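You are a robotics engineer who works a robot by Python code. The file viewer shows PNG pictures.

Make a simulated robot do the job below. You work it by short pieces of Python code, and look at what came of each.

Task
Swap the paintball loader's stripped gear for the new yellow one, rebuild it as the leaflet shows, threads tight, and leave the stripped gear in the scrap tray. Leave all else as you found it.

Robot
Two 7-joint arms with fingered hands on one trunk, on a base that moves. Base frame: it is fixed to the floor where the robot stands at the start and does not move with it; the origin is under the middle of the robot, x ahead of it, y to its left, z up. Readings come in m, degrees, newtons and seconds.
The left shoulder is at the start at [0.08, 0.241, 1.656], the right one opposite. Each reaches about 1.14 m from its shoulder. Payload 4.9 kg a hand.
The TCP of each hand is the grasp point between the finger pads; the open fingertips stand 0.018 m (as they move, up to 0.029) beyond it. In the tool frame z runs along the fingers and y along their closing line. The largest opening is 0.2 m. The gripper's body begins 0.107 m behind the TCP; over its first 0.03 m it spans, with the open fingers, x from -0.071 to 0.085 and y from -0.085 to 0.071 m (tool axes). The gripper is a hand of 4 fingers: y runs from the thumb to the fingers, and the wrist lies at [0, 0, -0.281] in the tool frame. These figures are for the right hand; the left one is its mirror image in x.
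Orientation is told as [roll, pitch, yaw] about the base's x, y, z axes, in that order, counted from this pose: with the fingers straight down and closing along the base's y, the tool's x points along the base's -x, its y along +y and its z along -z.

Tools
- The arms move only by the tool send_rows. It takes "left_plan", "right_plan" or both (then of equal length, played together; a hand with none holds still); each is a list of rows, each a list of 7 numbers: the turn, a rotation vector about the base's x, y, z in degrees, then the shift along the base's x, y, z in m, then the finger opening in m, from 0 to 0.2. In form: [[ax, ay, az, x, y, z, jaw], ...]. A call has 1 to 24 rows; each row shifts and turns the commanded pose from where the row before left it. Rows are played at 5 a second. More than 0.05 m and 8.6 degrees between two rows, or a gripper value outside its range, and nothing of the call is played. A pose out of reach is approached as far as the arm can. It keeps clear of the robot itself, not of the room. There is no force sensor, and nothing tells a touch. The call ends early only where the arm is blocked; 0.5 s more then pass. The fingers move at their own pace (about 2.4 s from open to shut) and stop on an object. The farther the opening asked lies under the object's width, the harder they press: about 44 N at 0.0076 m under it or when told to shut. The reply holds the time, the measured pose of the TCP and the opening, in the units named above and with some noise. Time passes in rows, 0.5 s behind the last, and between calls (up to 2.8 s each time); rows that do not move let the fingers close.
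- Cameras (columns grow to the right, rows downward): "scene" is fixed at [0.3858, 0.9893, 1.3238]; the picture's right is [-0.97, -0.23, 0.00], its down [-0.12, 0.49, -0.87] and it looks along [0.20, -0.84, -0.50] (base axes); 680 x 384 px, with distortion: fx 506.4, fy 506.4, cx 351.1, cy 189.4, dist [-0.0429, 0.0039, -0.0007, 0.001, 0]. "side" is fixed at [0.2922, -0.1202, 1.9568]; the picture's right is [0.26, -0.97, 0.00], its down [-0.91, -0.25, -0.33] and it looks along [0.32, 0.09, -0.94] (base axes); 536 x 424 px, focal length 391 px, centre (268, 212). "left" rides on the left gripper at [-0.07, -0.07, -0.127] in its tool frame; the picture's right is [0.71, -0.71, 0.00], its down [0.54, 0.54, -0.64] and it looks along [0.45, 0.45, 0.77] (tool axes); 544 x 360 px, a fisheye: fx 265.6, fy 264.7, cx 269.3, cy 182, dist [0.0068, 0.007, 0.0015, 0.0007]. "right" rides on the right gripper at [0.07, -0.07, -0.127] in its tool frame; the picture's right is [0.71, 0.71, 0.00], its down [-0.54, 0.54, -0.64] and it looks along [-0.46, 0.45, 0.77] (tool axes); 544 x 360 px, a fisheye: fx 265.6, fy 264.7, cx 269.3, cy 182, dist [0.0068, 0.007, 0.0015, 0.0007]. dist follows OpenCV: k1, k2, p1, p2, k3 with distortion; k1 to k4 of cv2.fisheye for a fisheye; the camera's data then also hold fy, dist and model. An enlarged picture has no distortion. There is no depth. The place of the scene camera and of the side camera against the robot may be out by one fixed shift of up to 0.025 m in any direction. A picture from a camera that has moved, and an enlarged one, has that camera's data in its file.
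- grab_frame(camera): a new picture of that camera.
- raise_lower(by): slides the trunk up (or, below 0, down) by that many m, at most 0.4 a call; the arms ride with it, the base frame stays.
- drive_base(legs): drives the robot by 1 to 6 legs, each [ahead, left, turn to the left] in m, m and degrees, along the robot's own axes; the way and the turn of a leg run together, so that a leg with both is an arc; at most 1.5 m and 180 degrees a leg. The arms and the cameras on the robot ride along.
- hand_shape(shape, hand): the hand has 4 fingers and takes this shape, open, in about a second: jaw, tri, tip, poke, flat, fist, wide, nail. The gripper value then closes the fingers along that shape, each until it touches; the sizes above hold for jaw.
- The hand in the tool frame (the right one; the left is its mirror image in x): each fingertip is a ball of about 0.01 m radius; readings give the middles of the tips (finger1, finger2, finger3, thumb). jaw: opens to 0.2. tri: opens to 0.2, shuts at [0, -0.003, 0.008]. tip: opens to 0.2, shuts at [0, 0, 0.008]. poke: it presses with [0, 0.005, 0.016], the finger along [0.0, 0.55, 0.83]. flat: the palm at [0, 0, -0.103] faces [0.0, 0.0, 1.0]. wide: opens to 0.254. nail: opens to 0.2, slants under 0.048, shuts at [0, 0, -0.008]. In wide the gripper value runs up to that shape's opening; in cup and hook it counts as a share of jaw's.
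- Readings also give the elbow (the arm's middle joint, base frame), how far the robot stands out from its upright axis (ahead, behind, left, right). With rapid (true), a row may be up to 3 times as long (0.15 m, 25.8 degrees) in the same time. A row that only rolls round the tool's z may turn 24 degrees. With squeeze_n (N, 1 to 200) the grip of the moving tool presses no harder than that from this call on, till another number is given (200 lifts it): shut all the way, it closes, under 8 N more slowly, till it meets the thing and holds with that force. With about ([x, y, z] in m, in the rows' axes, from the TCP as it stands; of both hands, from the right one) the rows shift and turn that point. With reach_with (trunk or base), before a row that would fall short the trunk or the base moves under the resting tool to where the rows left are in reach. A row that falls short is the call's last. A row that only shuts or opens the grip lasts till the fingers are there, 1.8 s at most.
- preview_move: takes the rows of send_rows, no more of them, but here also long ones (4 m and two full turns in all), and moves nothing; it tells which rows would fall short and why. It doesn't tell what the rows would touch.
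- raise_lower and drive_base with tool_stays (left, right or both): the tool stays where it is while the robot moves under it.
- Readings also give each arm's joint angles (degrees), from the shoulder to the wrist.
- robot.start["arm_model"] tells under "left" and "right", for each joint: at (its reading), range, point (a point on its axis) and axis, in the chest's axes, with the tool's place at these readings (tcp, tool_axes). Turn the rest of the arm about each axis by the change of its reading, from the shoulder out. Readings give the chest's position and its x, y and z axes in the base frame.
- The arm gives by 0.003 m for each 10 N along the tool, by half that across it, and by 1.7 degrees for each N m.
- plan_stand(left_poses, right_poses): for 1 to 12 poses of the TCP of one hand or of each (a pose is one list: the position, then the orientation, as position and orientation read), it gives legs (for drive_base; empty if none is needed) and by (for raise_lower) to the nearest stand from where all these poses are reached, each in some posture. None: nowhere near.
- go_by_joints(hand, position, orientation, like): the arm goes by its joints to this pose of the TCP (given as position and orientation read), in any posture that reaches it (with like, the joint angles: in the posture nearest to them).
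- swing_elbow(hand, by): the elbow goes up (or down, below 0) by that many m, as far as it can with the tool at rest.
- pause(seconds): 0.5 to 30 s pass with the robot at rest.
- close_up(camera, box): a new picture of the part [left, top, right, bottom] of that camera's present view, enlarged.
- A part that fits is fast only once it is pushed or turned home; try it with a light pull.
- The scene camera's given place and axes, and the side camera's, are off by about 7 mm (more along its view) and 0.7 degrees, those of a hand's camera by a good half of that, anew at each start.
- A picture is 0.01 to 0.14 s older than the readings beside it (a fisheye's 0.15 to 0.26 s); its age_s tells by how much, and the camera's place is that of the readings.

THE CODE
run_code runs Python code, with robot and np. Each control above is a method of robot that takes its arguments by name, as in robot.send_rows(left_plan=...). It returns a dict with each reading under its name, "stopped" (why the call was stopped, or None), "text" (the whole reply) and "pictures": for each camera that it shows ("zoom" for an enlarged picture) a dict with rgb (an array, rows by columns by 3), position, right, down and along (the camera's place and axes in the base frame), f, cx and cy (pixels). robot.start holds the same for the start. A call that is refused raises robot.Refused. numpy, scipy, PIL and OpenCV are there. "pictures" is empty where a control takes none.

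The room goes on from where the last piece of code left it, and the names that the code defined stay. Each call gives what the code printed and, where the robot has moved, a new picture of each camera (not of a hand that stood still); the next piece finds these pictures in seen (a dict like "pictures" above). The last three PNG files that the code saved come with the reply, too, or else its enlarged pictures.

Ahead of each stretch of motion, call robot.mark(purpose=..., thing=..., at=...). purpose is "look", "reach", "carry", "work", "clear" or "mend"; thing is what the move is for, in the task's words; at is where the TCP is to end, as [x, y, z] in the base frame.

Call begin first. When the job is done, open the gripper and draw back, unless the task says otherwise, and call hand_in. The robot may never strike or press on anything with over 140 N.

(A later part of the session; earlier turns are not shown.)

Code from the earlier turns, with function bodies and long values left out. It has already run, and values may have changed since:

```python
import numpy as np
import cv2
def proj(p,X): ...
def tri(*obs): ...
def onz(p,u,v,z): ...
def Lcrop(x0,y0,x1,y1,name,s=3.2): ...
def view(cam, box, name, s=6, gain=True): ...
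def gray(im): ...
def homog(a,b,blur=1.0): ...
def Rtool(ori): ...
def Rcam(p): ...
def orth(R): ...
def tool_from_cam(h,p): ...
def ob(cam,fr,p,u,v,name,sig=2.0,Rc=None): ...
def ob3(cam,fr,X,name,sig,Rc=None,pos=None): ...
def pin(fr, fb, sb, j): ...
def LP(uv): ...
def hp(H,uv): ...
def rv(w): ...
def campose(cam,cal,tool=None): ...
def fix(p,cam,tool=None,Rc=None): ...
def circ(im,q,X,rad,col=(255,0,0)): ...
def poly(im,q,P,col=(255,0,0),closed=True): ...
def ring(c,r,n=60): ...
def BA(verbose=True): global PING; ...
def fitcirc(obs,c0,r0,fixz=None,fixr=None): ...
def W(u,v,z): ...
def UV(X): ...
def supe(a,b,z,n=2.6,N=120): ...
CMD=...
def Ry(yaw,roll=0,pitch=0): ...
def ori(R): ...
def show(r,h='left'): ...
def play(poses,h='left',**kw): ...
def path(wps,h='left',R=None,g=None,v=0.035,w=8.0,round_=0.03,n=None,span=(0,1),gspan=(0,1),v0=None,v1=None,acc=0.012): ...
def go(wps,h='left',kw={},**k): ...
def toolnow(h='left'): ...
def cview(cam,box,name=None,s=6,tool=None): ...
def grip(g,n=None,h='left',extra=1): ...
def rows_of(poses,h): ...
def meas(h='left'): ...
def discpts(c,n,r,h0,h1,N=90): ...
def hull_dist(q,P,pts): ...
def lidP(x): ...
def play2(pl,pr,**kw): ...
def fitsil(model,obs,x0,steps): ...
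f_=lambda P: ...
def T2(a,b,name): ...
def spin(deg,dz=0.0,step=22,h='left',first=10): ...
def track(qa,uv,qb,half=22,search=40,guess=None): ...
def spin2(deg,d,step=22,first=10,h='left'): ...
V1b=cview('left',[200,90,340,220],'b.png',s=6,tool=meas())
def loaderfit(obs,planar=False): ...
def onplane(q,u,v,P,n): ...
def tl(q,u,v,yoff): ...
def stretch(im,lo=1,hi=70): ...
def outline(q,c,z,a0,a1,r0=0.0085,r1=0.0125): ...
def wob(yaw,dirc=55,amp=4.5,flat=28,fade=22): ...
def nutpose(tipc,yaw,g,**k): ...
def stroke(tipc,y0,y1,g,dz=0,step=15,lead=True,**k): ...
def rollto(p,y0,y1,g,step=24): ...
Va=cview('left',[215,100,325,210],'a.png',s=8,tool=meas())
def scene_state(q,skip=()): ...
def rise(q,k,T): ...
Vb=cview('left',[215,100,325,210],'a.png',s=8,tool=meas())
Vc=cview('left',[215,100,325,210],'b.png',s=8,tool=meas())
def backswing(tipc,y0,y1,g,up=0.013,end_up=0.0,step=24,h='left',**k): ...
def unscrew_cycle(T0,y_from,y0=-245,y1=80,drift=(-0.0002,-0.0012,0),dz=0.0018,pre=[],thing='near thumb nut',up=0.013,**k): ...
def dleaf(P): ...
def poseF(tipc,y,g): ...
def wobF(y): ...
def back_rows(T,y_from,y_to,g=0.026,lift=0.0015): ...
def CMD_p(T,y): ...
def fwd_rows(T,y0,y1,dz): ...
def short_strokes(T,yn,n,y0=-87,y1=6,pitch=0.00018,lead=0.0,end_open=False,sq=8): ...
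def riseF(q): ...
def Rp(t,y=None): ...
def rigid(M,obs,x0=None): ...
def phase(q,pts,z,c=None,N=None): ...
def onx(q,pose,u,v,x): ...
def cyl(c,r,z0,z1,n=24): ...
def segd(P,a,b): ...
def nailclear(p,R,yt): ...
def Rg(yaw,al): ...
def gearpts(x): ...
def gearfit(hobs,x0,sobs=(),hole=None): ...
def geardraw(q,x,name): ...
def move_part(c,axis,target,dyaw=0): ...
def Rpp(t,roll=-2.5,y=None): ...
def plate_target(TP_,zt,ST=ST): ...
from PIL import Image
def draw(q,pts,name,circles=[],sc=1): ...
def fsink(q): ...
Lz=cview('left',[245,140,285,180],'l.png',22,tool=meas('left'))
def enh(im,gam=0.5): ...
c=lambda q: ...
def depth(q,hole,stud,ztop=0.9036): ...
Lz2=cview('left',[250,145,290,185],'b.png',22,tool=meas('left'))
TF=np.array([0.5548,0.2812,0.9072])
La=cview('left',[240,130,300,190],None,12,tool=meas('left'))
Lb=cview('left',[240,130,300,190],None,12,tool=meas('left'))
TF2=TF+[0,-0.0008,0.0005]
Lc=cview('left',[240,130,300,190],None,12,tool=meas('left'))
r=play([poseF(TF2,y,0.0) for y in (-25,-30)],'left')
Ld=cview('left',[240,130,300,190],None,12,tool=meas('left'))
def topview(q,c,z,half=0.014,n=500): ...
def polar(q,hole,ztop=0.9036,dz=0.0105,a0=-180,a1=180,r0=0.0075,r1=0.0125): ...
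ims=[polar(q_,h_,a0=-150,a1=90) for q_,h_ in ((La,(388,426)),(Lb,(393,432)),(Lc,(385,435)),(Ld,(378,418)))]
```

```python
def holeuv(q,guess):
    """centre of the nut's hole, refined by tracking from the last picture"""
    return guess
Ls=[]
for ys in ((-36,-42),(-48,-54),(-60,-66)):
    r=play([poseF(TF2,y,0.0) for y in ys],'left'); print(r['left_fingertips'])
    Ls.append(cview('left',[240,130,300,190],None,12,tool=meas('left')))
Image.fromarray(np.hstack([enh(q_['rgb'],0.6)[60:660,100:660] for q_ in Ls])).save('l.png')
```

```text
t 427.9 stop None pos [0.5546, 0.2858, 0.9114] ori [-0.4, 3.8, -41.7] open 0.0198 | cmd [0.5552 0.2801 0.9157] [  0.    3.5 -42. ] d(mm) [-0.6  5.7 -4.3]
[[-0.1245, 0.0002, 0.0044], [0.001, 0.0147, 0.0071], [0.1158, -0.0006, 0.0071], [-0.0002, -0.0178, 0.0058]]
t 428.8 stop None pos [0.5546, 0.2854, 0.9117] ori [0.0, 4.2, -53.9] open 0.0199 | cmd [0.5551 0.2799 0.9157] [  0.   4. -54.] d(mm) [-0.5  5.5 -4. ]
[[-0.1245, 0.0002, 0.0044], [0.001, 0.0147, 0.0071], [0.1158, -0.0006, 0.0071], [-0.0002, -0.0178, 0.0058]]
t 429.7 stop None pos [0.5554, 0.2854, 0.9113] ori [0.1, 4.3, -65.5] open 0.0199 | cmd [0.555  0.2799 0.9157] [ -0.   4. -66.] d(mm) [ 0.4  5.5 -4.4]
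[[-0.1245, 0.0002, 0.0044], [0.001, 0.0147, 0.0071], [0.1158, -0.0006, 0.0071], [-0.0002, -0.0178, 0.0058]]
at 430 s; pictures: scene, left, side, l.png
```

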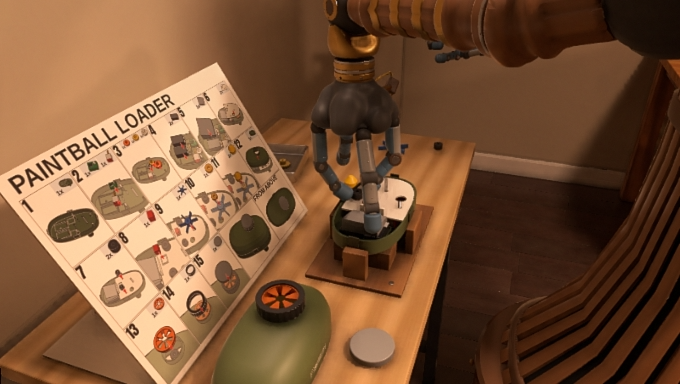

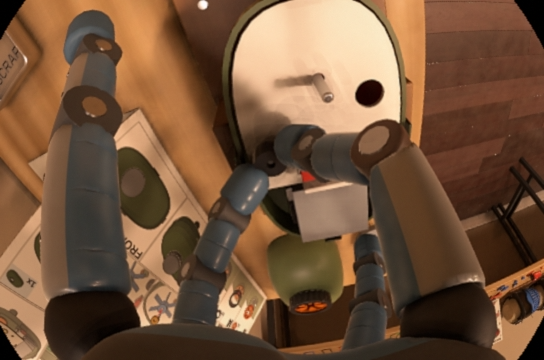

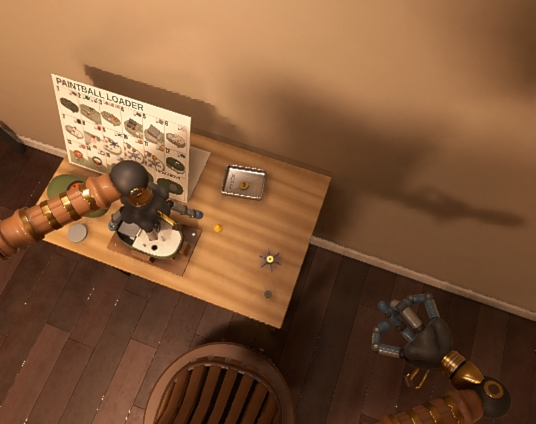

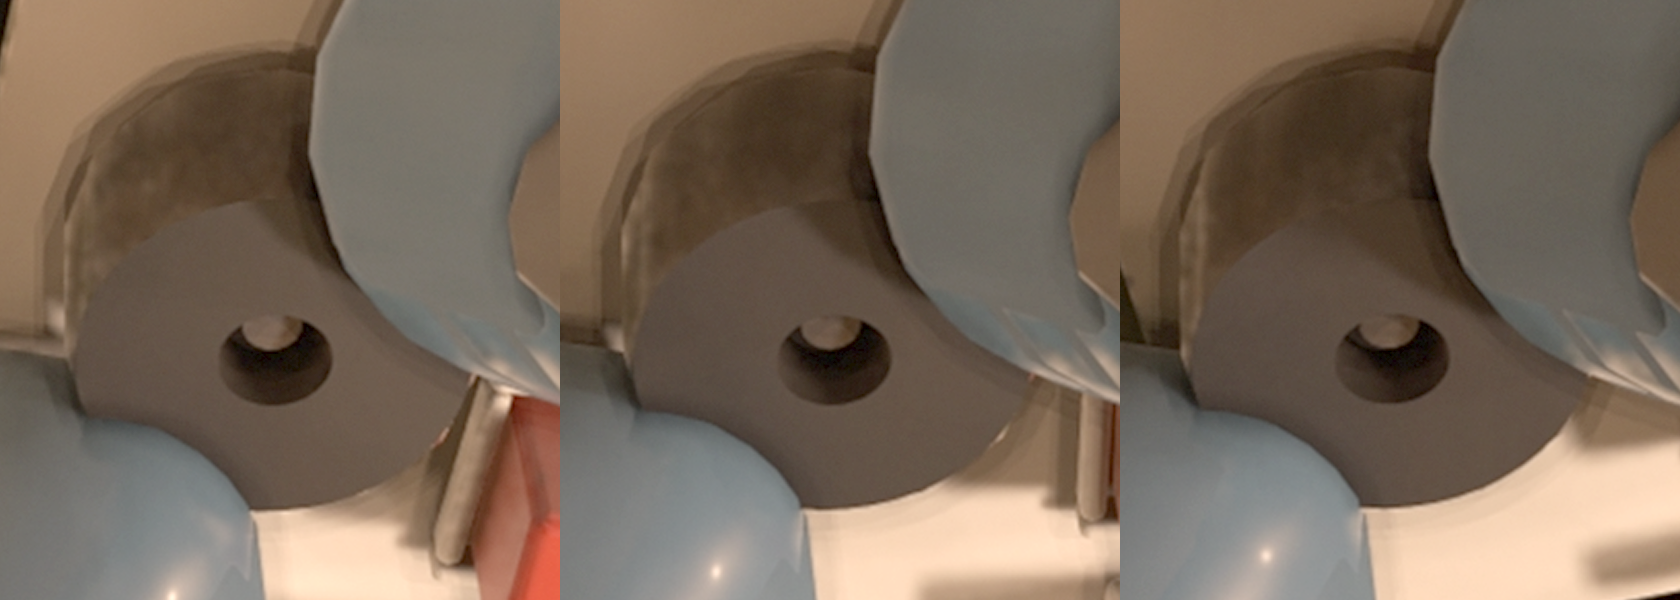

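```python
from scipy.ndimage import map_coordinates
from scipy.optimize import minimize
def studdepth(q,hole,ztop=0.9036,ret=False):
    G=cv2.GaussianBlur(np.log(q['rgb'].astype(np.float32).mean(2)+6),(0,0),q['f']/2000)
    c0=onz(q,*hole,ztop); v=(c0-q['position'])[:2]; a0=np.arctan2(v[1],v[0])
    def edge(c,rad,angs):
        U=np.stack([np.cos(angs),np.sin(angs),0*angs],-1); e=0.00012
        a=proj(q,c+U*(rad-e)); b=proj(q,c+U*(rad+e))
        return map_coordinates(G,[a[:,1],a[:,0]],order=1)-map_coordinates(G,[b[:,1],b[:,0]],order=1)
    ah=a0+np.radians(np.r_[-135:135:5])
    f=lambda x:np.mean(edge(c0+[x[0]*1e-3,x[1]*1e-3,0],x[2]*1e-3,ah))
    best=min((minimize(f,[dx,dy,2.75],method='Nelder-Mead',options=dict(initial_simplex=np.array([dx,dy,2.75])+np.vstack([np.zeros(3),np.eye(3)*0.15]))) for dx in(-.3,0,.3) for dy in(-.3,0,.3)),key=lambda s:s.fun)
    c=c0+[best.x[0]*1e-3,best.x[1]*1e-3,0]; rh=best.x[2]
    as_=a0+np.radians(np.r_[-75:76:5]); n=np.array([-np.sin(a0),np.cos(a0),0])
    f2=lambda x:-np.mean(edge(c+n*x[1]*1e-3-[0,0,x[0]*1e-3],0.00155,as_))
    b2=min((minimize(f2,[d,0],method='Nelder-Mead',options=dict(initial_simplex=np.array([d,0])+np.vstack([np.zeros(2),np.eye(2)*0.15]))) for d in np.arange(1.6,5.5,0.4)),key=lambda s:s.fun)
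    print('hole',c,'r',round(rh,2),'depth',round(b2.x[0],2),'side',round(b2.x[1],2),'scores',round(-best.fun,2),round(-b2.fun,2))
    return c,b2.x[0]
for q_,h_ in ((Lz,(397,491)),(Lz2,(488,328)),(La,(388,426)),(Lb,(393,432)),(Lc,(385,435)),(Ld,(378,418)),(Ls[0],(375,420)),(Ls[1],(374,419)),(Ls[2],(372,418))):
    studdepth(q_,h_)
ims=[polar(q_,h_,a0=-180,a1=60) for q_,h_ in ((Ld,(378,418)),(Ls[0],(375,420)),(Ls[1],(374,419)),(Ls[2],(372,418)))]
Image.fromarray(cv2.resize(np.vstack(ims),None,fx=1.4,fy=1.4)).save('l.png')
```

```text
hole [0.5541 0.2849 0.9036] r 2.81 depth 2.89 side 0.0 scores 0.34 1.23
hole [0.5559 0.2855 0.9036] r 2.84 depth 2.89 side -0.04 scores 0.53 1.37
hole [0.5554 0.2853 0.9036] r 2.36 depth 1.54 side -0.06 scores 0.35 1.27
hole [0.5547 0.2853 0.9036] r 2.37 depth 1.48 side -0.05 scores 0.3 1.27
hole [0.554  0.2865 0.9036] r 2.81 depth 2.92 side -0.02 scores 0.3 1.17
hole [0.5546 0.2848 0.9036] r 2.84 depth 2.88 side -0.02 scores 0.42 1.12
hole [0.5535 0.2861 0.9036] r 2.86 depth 2.83 side -0.01 scores 0.62 1.1
hole [0.5537 0.2862 0.9036] r 2.87 depth 2.83 side -0.02 scores 0.57 1.01
hole [0.5546 0.286  0.9036] r 2.86 depth 2.81 side -0.01 scores 0.57 0.97
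at 430 s; pictures: l.png
```

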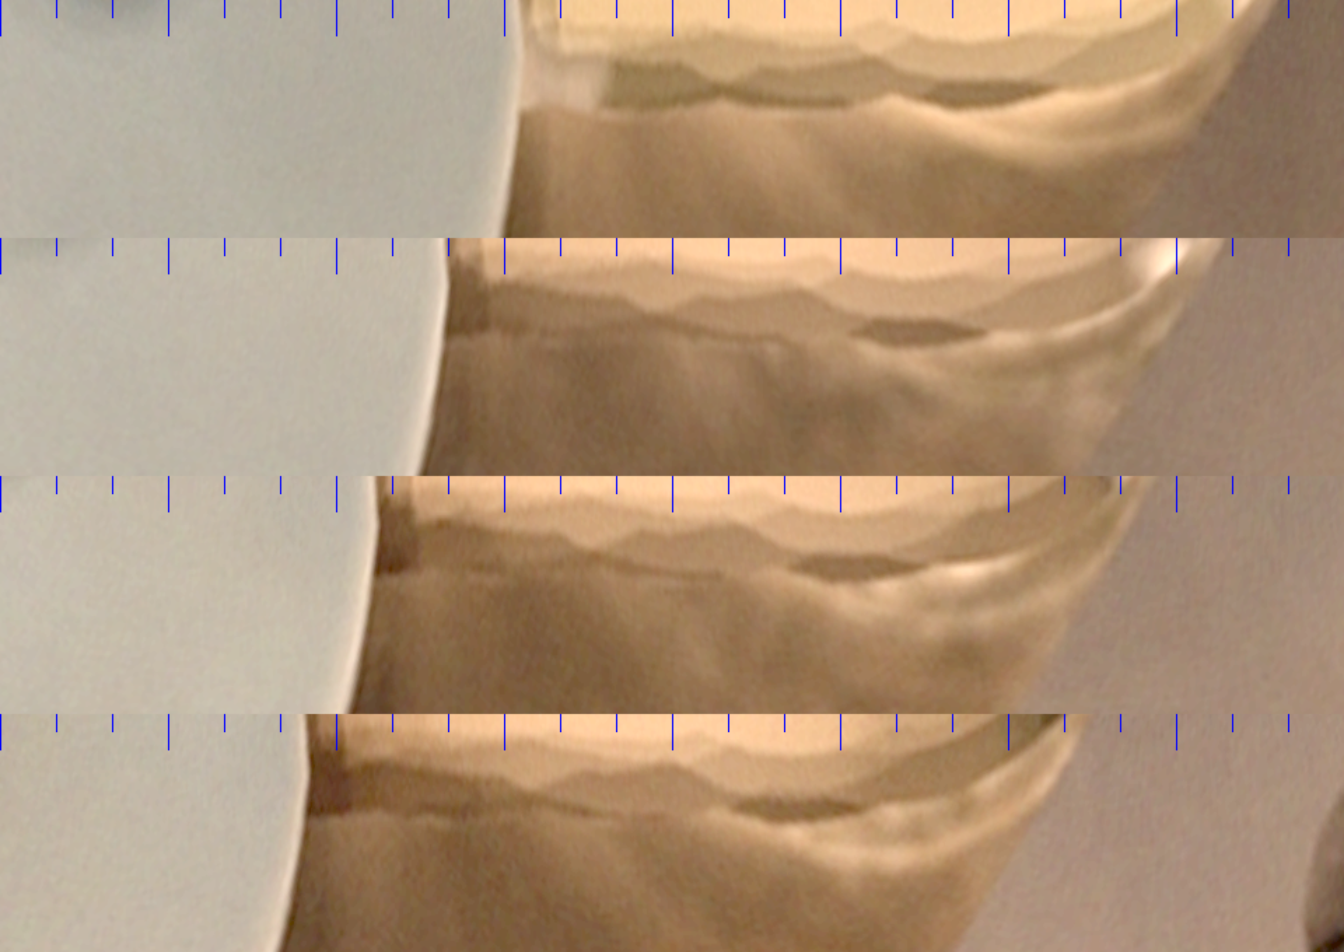

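```python
Image.fromarray(np.vstack([np.hstack([enh(cv2.resize(q_['rgb'],(700,700)),0.6) for q_ in (Va,Vb)]),np.hstack([enh(cv2.resize(q_['rgb'],(700,700)),0.6) for q_ in (Vc,V1b)])])).save('l.png')
```

```text
at 430 s; pictures: l.png
```

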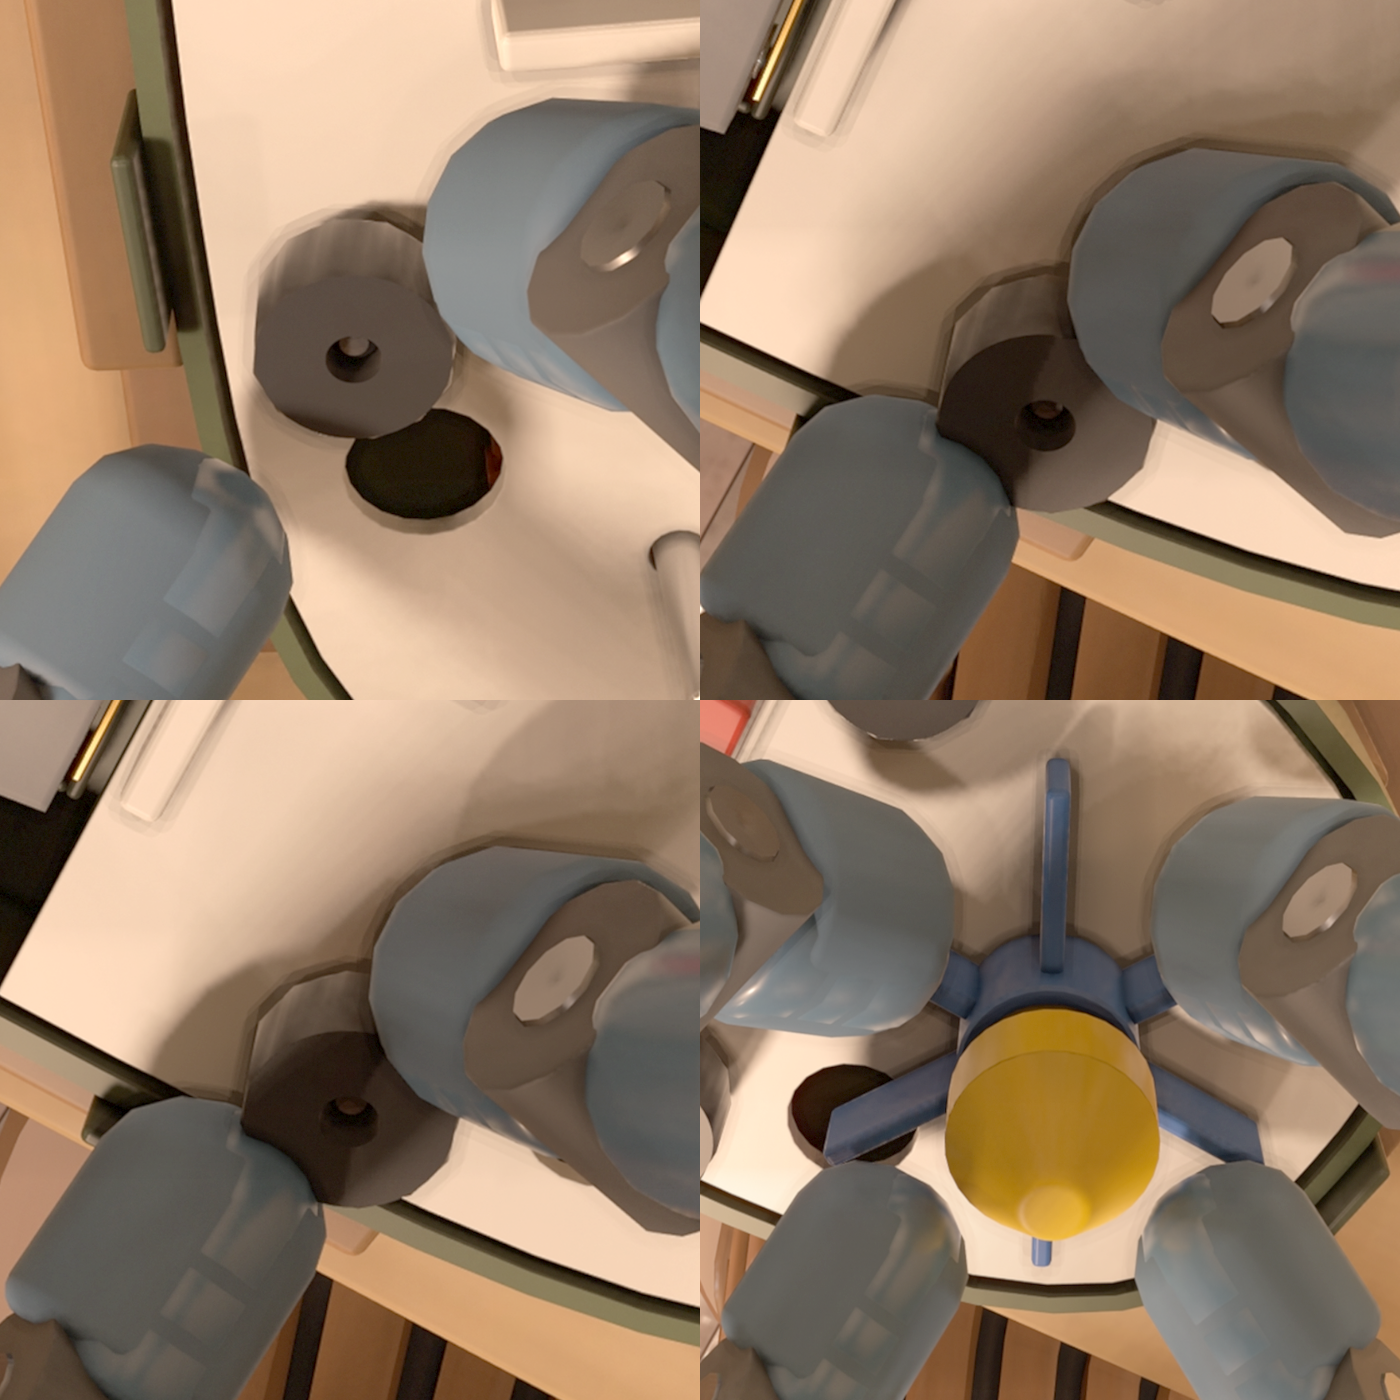

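```python
def studdepth(q,hole,ztop=0.9036,rh=2.85):
    G=cv2.GaussianBlur(np.log(q['rgb'].astype(np.float32).mean(2)+6),(0,0),q['f']/2000)
    c0=onz(q,*hole,ztop); v=(c0-q['position'])[:2]; a0=np.arctan2(v[1],v[0])
    def edge(c,rad,angs):
        U=np.stack([np.cos(angs),np.sin(angs),0*angs],-1); e=0.00012
        a=proj(q,c+U*(rad-e)); b=proj(q,c+U*(rad+e))
        return map_coordinates(G,[a[:,1],a[:,0]],order=1)-map_coordinates(G,[b[:,1],b[:,0]],order=1)
    ah=a0+np.radians(np.r_[-135:136:5])
    f=lambda x:np.mean(edge(c0+[x[0]*1e-3,x[1]*1e-3,0],rh*1e-3,ah))
    best=min((minimize(f,[dx,dy],method='Nelder-Mead',options=dict(initial_simplex=np.array([dx,dy])+np.vstack([np.zeros(2),np.eye(2)*0.15]))) for dx in(-.3,0,.3) for dy in(-.3,0,.3)),key=lambda s:s.fun)
    c=c0+[best.x[0]*1e-3,best.x[1]*1e-3,0]
    as_=a0+np.radians(np.r_[-75:76:5]); n=np.array([-np.sin(a0),np.cos(a0),0])
    f2=lambda x:-np.mean(edge(c+n*x[1]*1e-3-[0,0,x[0]*1e-3],0.00155,as_))
    b2=min((minimize(f2,[d,0],method='Nelder-Mead',options=dict(initial_simplex=np.array([d,0])+np.vstack([np.zeros(2),np.eye(2)*0.15]))) for d in np.arange(1.6,5.5,0.4)),key=lambda s:s.fun)
    print('hole',c,proj(q,c).round(0),'depth',round(b2.x[0],2),'side',round(b2.x[1],2),'scores',round(-best.fun,2),round(-b2.fun,2))
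    return c,b2.x[0]
k=880/700
for q_,h_ in ((Va,(353*k,360*k)),(Vb,(347*k,424*k)),(Vc,(350*k,421*k)),(Lz,(397,491)),(Lz2,(488,328)),(La,(388,426)),(Lb,(393,432)),(Lc,(385,435)),(Ld,(378,418)),(Ls[0],(375,420)),(Ls[1],(374,419)),(Ls[2],(372,418))):
    studdepth(q_,h_)
```

```text
hole [0.4836 0.2919 0.9036] [444. 452.] depth 2.94 side 0.01 scores 0.56 0.84
hole [0.4828 0.2925 0.9036] [434. 535.] depth 3.72 side -0.05 scores 0.48 0.43
hole [0.483  0.2926 0.9036] [439. 530.] depth 3.71 side -0.02 scores 0.21 0.52
hole [0.5541 0.2848 0.9036] [397. 494.] depth 2.87 side 0.01 scores 0.34 1.23
hole [0.5559 0.2855 0.9036] [486. 330.] depth 2.89 side -0.04 scores 0.55 1.37
hole [0.5548 0.2859 0.9036] [387. 427.] depth 2.87 side -0.02 scores 0.32 1.26
hole [0.5542 0.2861 0.9036] [394. 434.] depth 2.87 side -0.0 scores 0.23 1.27
hole [0.554  0.2865 0.9036] [384. 437.] depth 2.89 side -0.03 scores 0.3 1.17
hole [0.5546 0.2848 0.9036] [377. 422.] depth 2.88 side -0.02 scores 0.42 1.12
hole [0.5535 0.2861 0.9036] [375. 421.] depth 2.84 side -0.02 scores 0.63 1.1
hole [0.5537 0.2862 0.9036] [374. 421.] depth 2.84 side -0.03 scores 0.58 1.01
hole [0.5546 0.286  0.9036] [372. 420.] depth 2.82 side -0.01 scores 0.58 0.97
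at 430 s; pictures: none, as the robot has not moved
```

```python
r=play([poseF(TF2,y,0.0) for y in (-73,-80)],'left'); print(r['left_fingertips'])
Le=cview('left',[240,130,300,190],None,12,tool=meas('left')); studdepth(Le,(372,420))
Image.fromarray(np.hstack([enh(q_['rgb'],0.5)[60:660,100:660] for q_ in (Ls[2],Le)])).save('l.png')
```

```text
t 430.6 stop None pos [0.5554, 0.2851, 0.9118] ori [0.1, 4.3, -79.6] open 0.0196 | cmd [0.5549 0.2799 0.9157] [  0.   4. -80.] d(mm) [ 0.5  5.2 -3.9]
[[-0.1245, 0.0002, 0.0044], [0.001, 0.0147, 0.0071], [0.1158, -0.0006, 0.0071], [-0.0002, -0.0178, 0.0058]]
hole [0.5547 0.2859 0.9036] [372. 413.] depth 2.82 side -0.02 scores 0.41 0.94
at 431 s; pictures: scene, left, side, l.png
```

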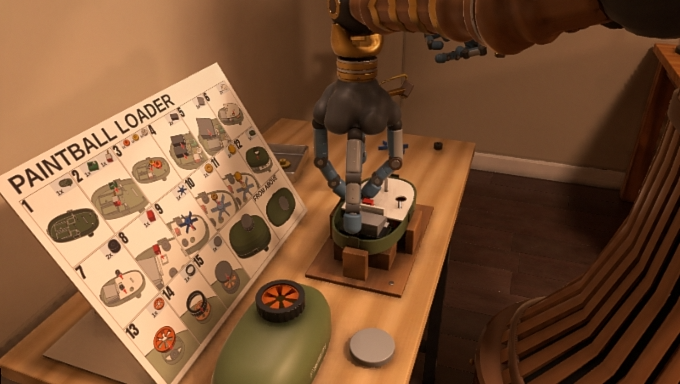

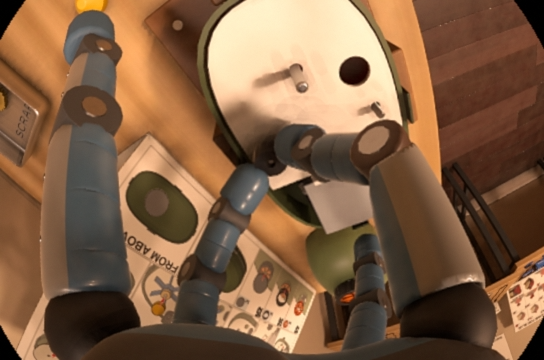

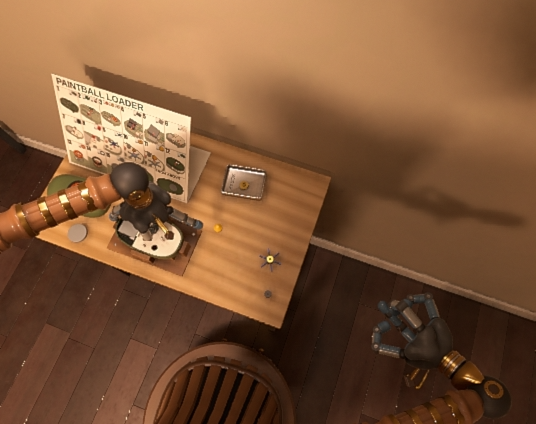

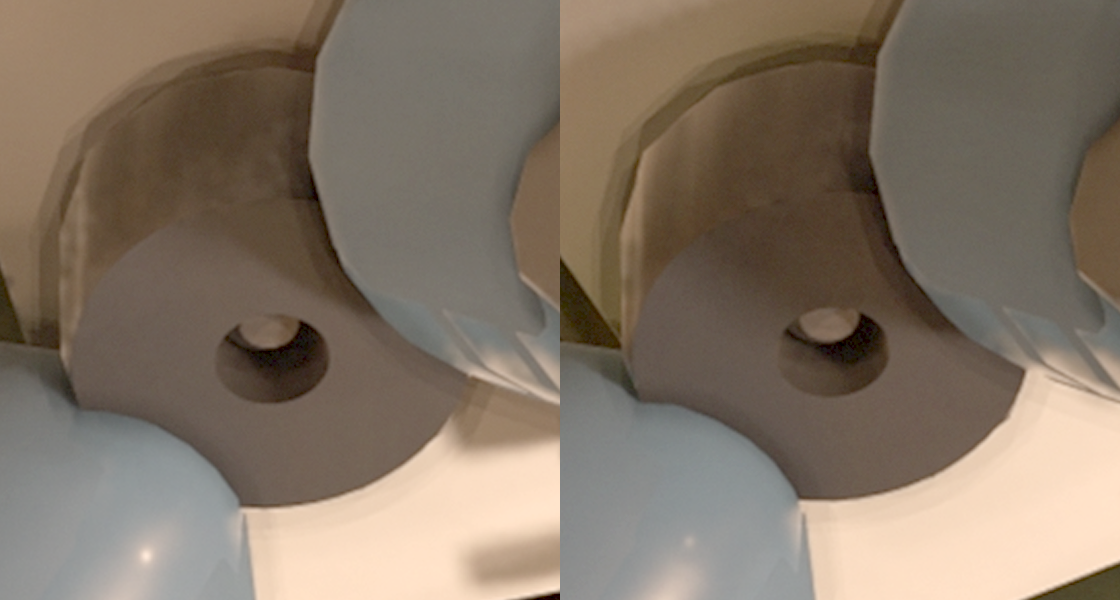

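```python
TF3=np.array([0.5548,0.2808,0.9078])
b=back_rows(TF3,-80,-3); b[0]=(CMD['left']['p'],b[0][1],b[0][2])
r=play(b+[poseF(TF3,-3,0.0)],'left',rapid=True,squeeze_n=15); print(r['left_fingertips'])
M=[cview('left',[240,130,300,190],None,12,tool=meas('left'))]
for ys in ((-7,-20,-32,-43),(-50,-56),(-63,-69)):
    r=play([poseF(TF3,y,0.0) for y in ys],'left',rapid=True); print(r['left_fingertips'])
    M.append(cview('left',[240,130,300,190],None,12,tool=meas('left')))
nf=np.array([0.5546,0.2859,0.9036])
for q_ in M: studdepth(q_,proj(q_,nf))
Image.fromarray(np.vstack([np.hstack([enh(q_['rgb'],0.5)[60:660,100:660] for q_ in M[i:i+2]]) for i in(0,2)])).save('l.png')
```

```text
t 433.9 stop None pos [0.553, 0.2852, 0.911] ori [-0.2, -2.7, -2.9] open 0.0187 | cmd [0.5544 0.2808 0.9158] [ 0. -3. -3.] d(mm) [-1.4  4.4 -4.8]
[[-0.1272, 0.0002, 0.0011], [-0.0003, 0.0166, 0.0071], [0.1241, 0.0008, 0.0029], [-0.0002, -0.0168, 0.0074]]
t 435.3 stop None pos [0.5561, 0.2862, 0.9112] ori [-0.4, 3.8, -43.0] open 0.0182 | cmd [0.5552 0.2805 0.9158] [  0.    3.7 -43. ] d(mm) [ 0.9  5.7 -4.6]
[[-0.1155, -0.0003, 0.0063], [0.0047, 0.0164, 0.0071], [0.1147, 0.0, 0.0068], [-0.0002, -0.0163, 0.0069]]
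t 436.2 stop None pos [0.5558, 0.2864, 0.9117] ori [-0.1, 4.4, -55.9] open 0.0186 | cmd [0.5551 0.2803 0.9158] [  0.   4. -56.] d(mm) [ 0.7  6.1 -4.1]
[[-0.1155, -0.0003, 0.0063], [0.0037, 0.0163, 0.0058], [0.1147, 0.0, 0.0068], [-0.0002, -0.0163, 0.0069]]
t 437.1 stop None pos [0.5544, 0.288, 0.9146] ori [-0.1, 4.0, -68.9] open 0.0193 | cmd [0.555  0.2803 0.9158] [  0.   4. -69.] d(mm) [-0.6  7.7 -1.2]
[[-0.1199, -0.0006, 0.0045], [-0.0008, 0.0162, 0.0062], [0.1211, 0.0005, 0.0041], [-0.0005, -0.015, 0.0067]]
hole [0.5537 0.2849 0.9036] [359. 419.] depth 2.77 side -0.11 scores 0.2 1.29
hole [0.5556 0.2874 0.9036] [363. 437.] depth 2.84 side 0.0 scores 0.5 1.05
hole [0.5556 0.2871 0.9036] [360. 421.] depth 2.79 side 0.02 scores 0.51 0.93
hole [0.554  0.2865 0.9036] [344. 352.] depth 0.55 side -0.56 scores 0.28 0.86
at 437 s; pictures: scene, left, side, l.png
```

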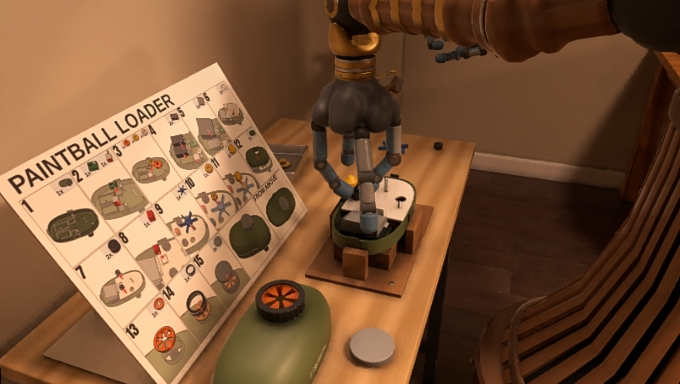

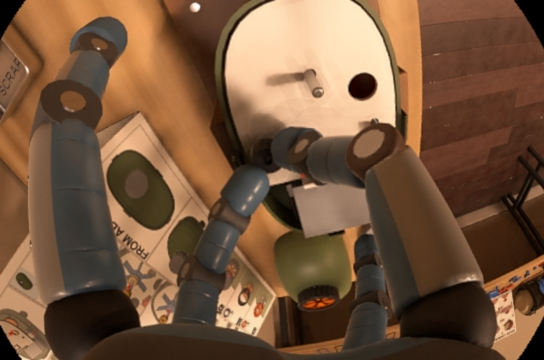

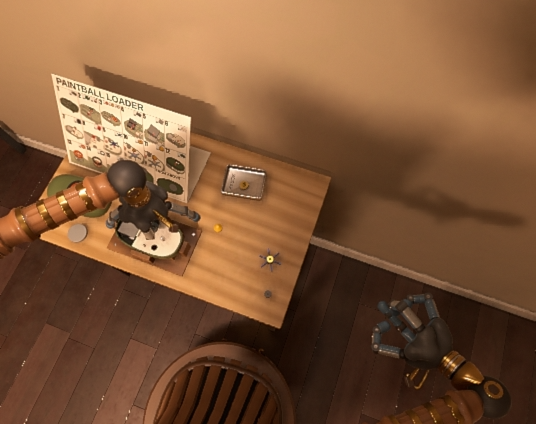

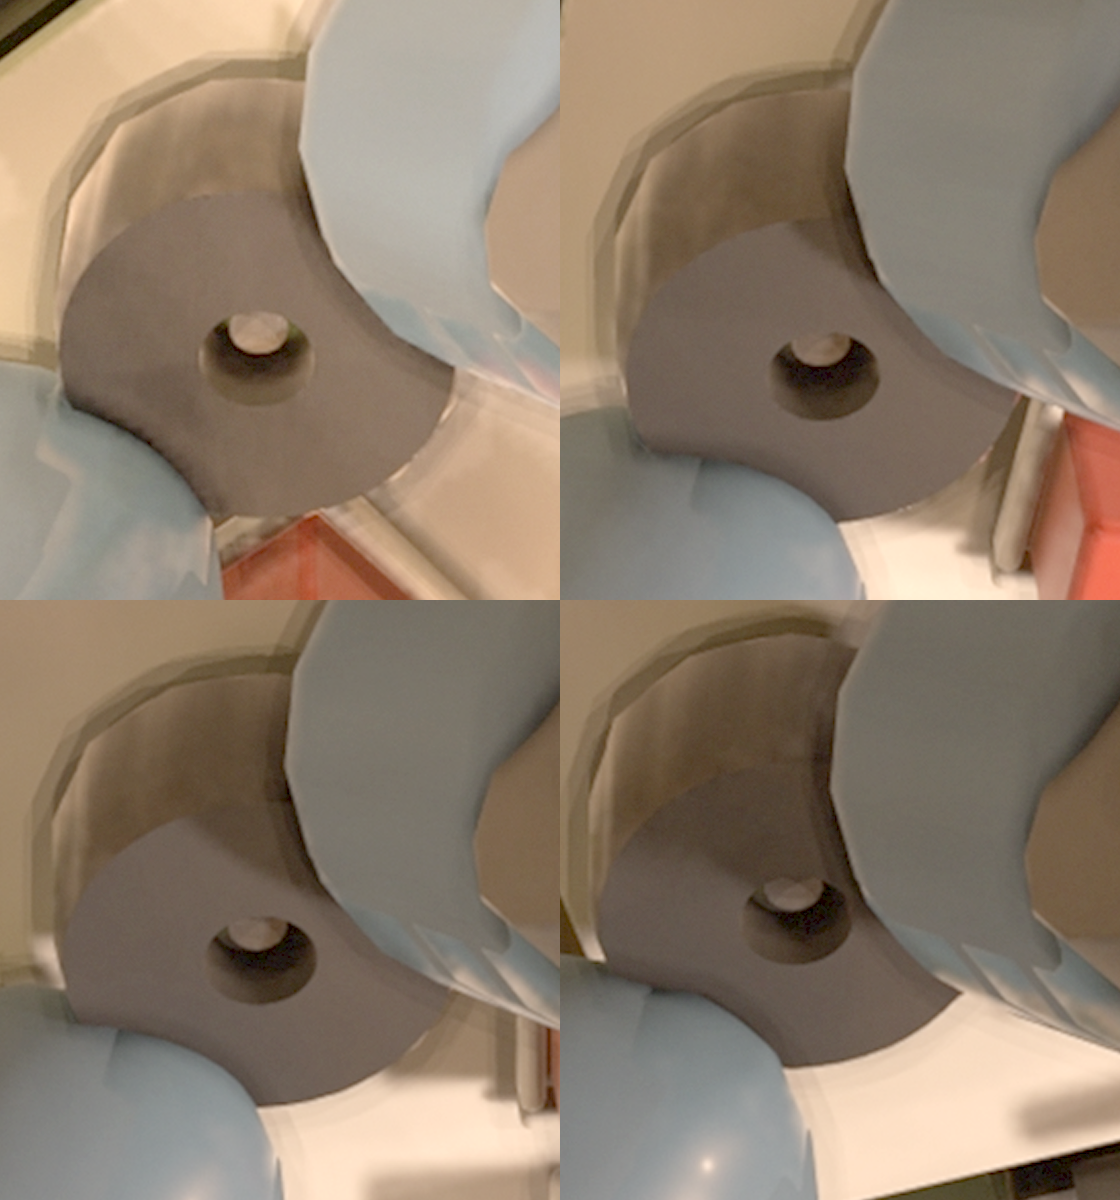

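```python
hs=[(372,413),(359,419),(363,437),(360,421),(338,380)]
studdepth(M[3],hs[-1])
ims=[polar(q_,h_,a0=-180,a1=60) for q_,h_ in zip([Le]+M,hs)]
Image.fromarray(cv2.resize(np.vstack(ims),None,fx=1.4,fy=1.2)).save('l.png')
```

```text
hole [0.5552 0.288  0.9036] [335. 381.] depth 2.86 side 0.01 scores 0.38 0.86
at 437 s; pictures: l.png
```

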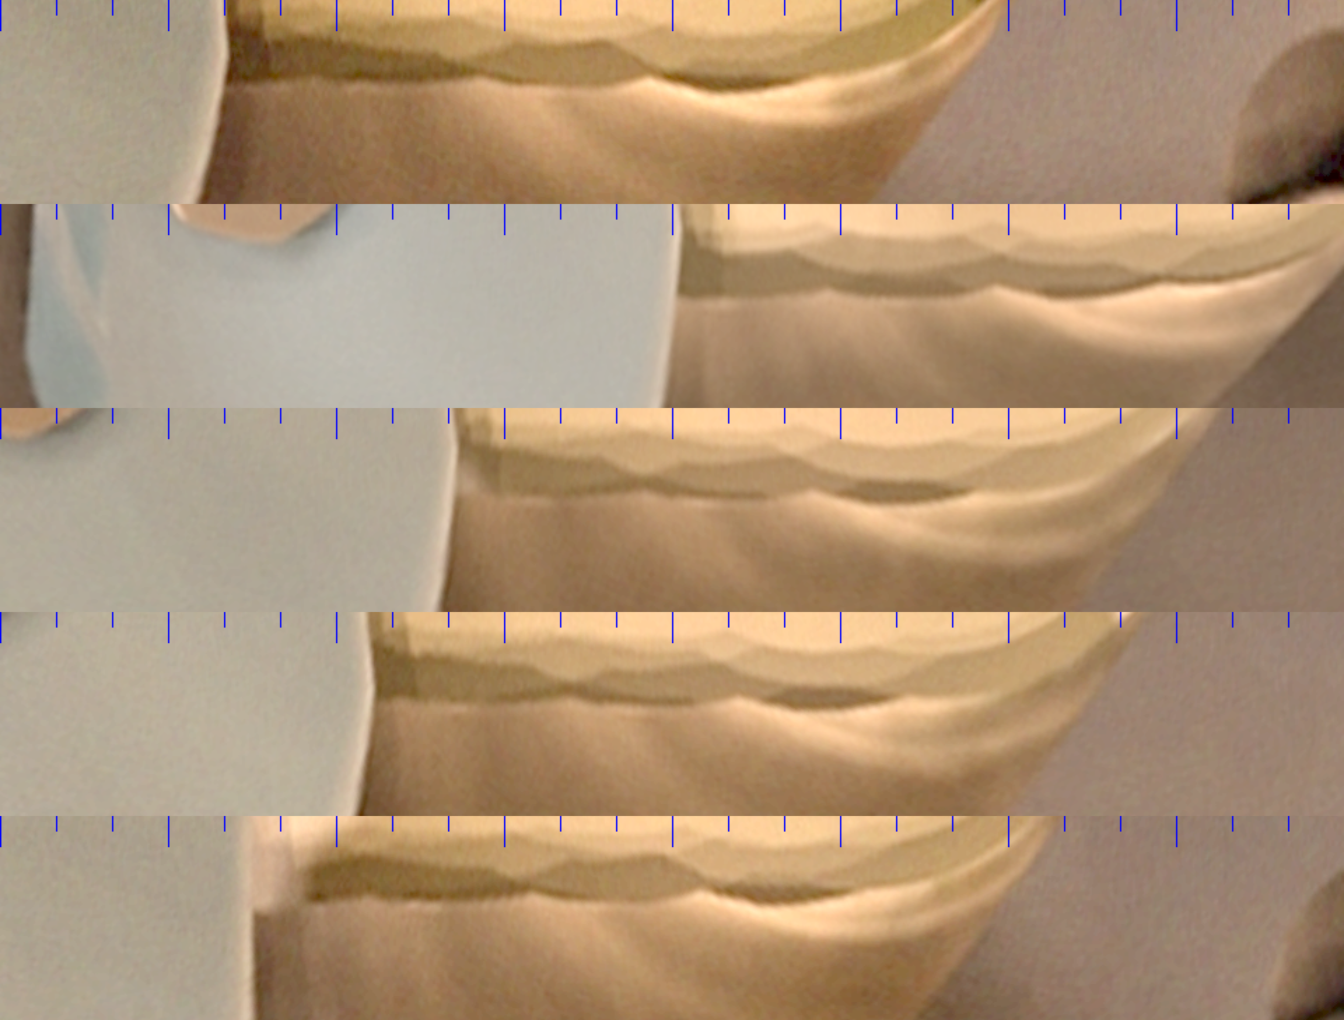

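```python
TF4=np.array([0.5552,0.2800,0.9070])
b=back_rows(TF4,-69,3); b[0]=(CMD['left']['p'],b[0][1],b[0][2])
r=play(b,'left',rapid=True); print(r['left_fingertips'])
Lz3=cview('left',[250,145,290,185],'b.png',22,tool=meas('left'))
c,d=studdepth(Lz3,proj(Lz3,nf+[0.001,0,0])); pm,Rm=meas(); print('in tool',Rm.T@(c-pm))
L=cview('left',[215,100,325,210],'l.png',8,tool=meas('left'))
```

```text
t 439.3 stop None pos [0.5569, 0.2843, 0.9117] ori [-0.2, -2.7, 3.2] open 0.0271 | cmd [0.5548 0.28   0.915 ] [ 0. -3.  3.] d(mm) [ 2.1  4.3 -3.3]
[[-0.1447, 0.0001, -0.011], [0.0001, 0.0228, 0.0075], [0.1394, -0.0003, -0.0069], [0.0004, -0.0224, 0.0082]]
hole [0.5563 0.2863 0.9036] [412. 496.] depth 2.75 side -0.0 scores 0.33 1.26
in tool [0.0009 0.002  0.0081]
at 439 s; pictures: scene, left, side, b.png, l.png
```

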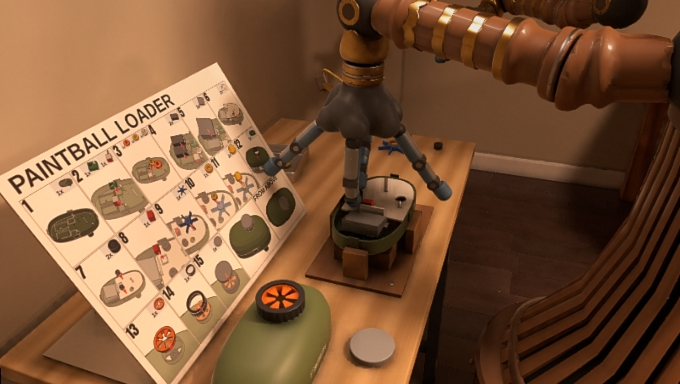

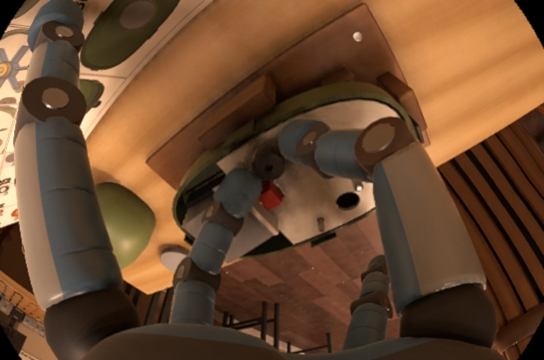

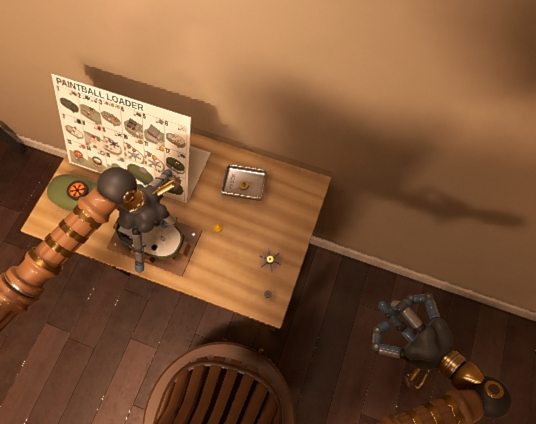

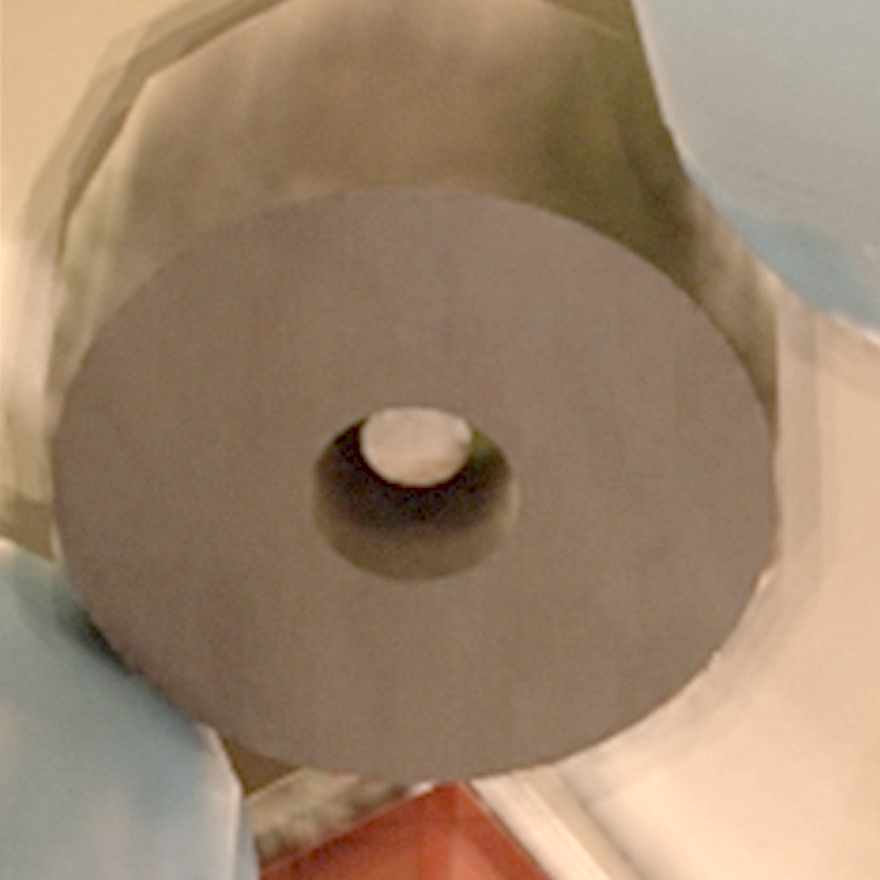

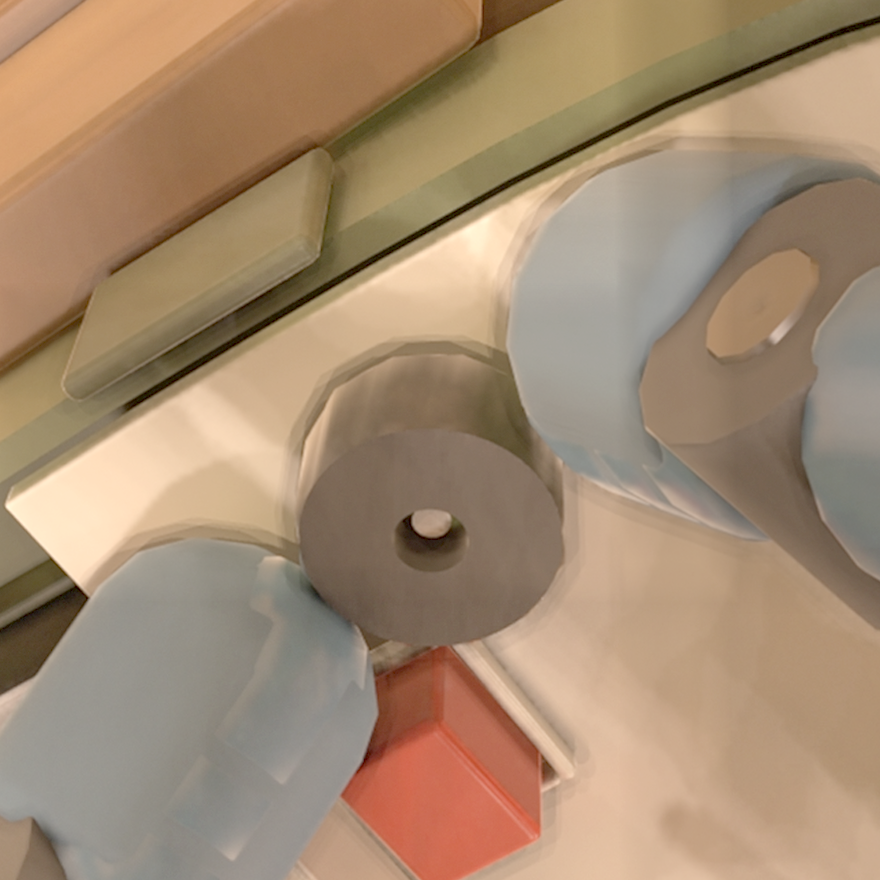

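```python
TF4=np.array([0.5545,0.2812,0.9062])
r=play([poseF(TF4,3,0.026),poseF(TF4,3,0.0)],'left',squeeze_n=20); print(r['left_fingertips'])
M=[cview('left',[240,130,300,190],None,12,tool=meas('left'))]
for ys in ((-2,-10),(-17,-23),(-30,-36)):
    r=play([poseF(TF4,y,0.0) for y in ys],'left'); print(r['left_fingertips'])
    M.append(cview('left',[240,130,300,190],None,12,tool=meas('left')))
Image.fromarray(np.vstack([np.hstack([enh(q_['rgb'],0.5)[60:660,100:660] for q_ in M[i:i+2]]) for i in(0,2)])).save('l.png')
cs=[studdepth(q_,proj(q_,nf+[0.0007,0.0005,0]))[0] for q_ in M]
ims=[polar(q_,proj(q_,c_),a0=-150,a1=90) for q_,c_ in zip(M,cs)]
Image.fromarray(cv2.resize(np.vstack(ims),None,fx=1.4,fy=1.2)).save('b.png')
```

```text
t 440.9 stop None pos [0.5537, 0.286, 0.91] ori [-0.2, -2.7, 3.2] open 0.0136 | cmd [0.5541 0.2812 0.9142] [ 0. -3.  3.] d(mm) [-0.4  4.8 -4.2]
[[-0.1348, 0.0001, -0.005], [-0.0019, 0.0172, 0.0074], [0.1327, 0.0002, -0.0026], [0.0, -0.0157, 0.0077]]
t 441.8 stop None pos [0.554, 0.2863, 0.9095] ori [-0.1, -2.1, -9.8] open 0.0136 | cmd [0.5542 0.2813 0.9142] [  0.   -2.1 -10. ] d(mm) [-0.2  5.  -4.7]
[[-0.1174, 0.0, 0.0061], [0.003, 0.0155, 0.0084], [0.1186, 0.0004, 0.0045], [0.0, -0.0157, 0.0077]]
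t 442.7 stop None pos [0.5565, 0.2853, 0.9096] ori [-0.4, 0.1, -22.9] open 0.0136 | cmd [0.5545 0.2812 0.9142] [ -0.    0.2 -23. ] d(mm) [ 2.   4.1 -4.6]
[[-0.1158, 0.0004, 0.0076], [0.0051, 0.0154, 0.0071], [0.1158, -0.0005, 0.0063], [0.0, -0.0157, 0.0077]]
t 443.6 stop None pos [0.5561, 0.285, 0.9093] ori [0.0, 2.3, -35.5] open 0.0137 | cmd [0.5548 0.281  0.9142] [  0.    2.4 -36. ] d(mm) [ 1.3  4.  -4.9]
[[-0.1158, 0.0004, 0.0076], [0.0032, 0.0169, 0.0082], [0.1158, -0.0005, 0.0063], [0.0, -0.0157, 0.0077]]
hole [0.5543 0.2865 0.9036] [351. 440.] depth 2.81 side -0.0 scores 0.37 1.36
hole [0.5533 0.2868 0.9036] [369. 459.] depth 2.81 side -0.04 scores 0.27 1.25
hole [0.555  0.2864 0.9036] [380. 468.] depth 2.84 side -0.01 scores 0.43 1.15
hole [0.5553 0.2859 0.9036] [371. 460.] depth 2.8 side -0.02 scores 0.54 1.08
at 444 s; pictures: scene, left, side, l.png, b.png
```

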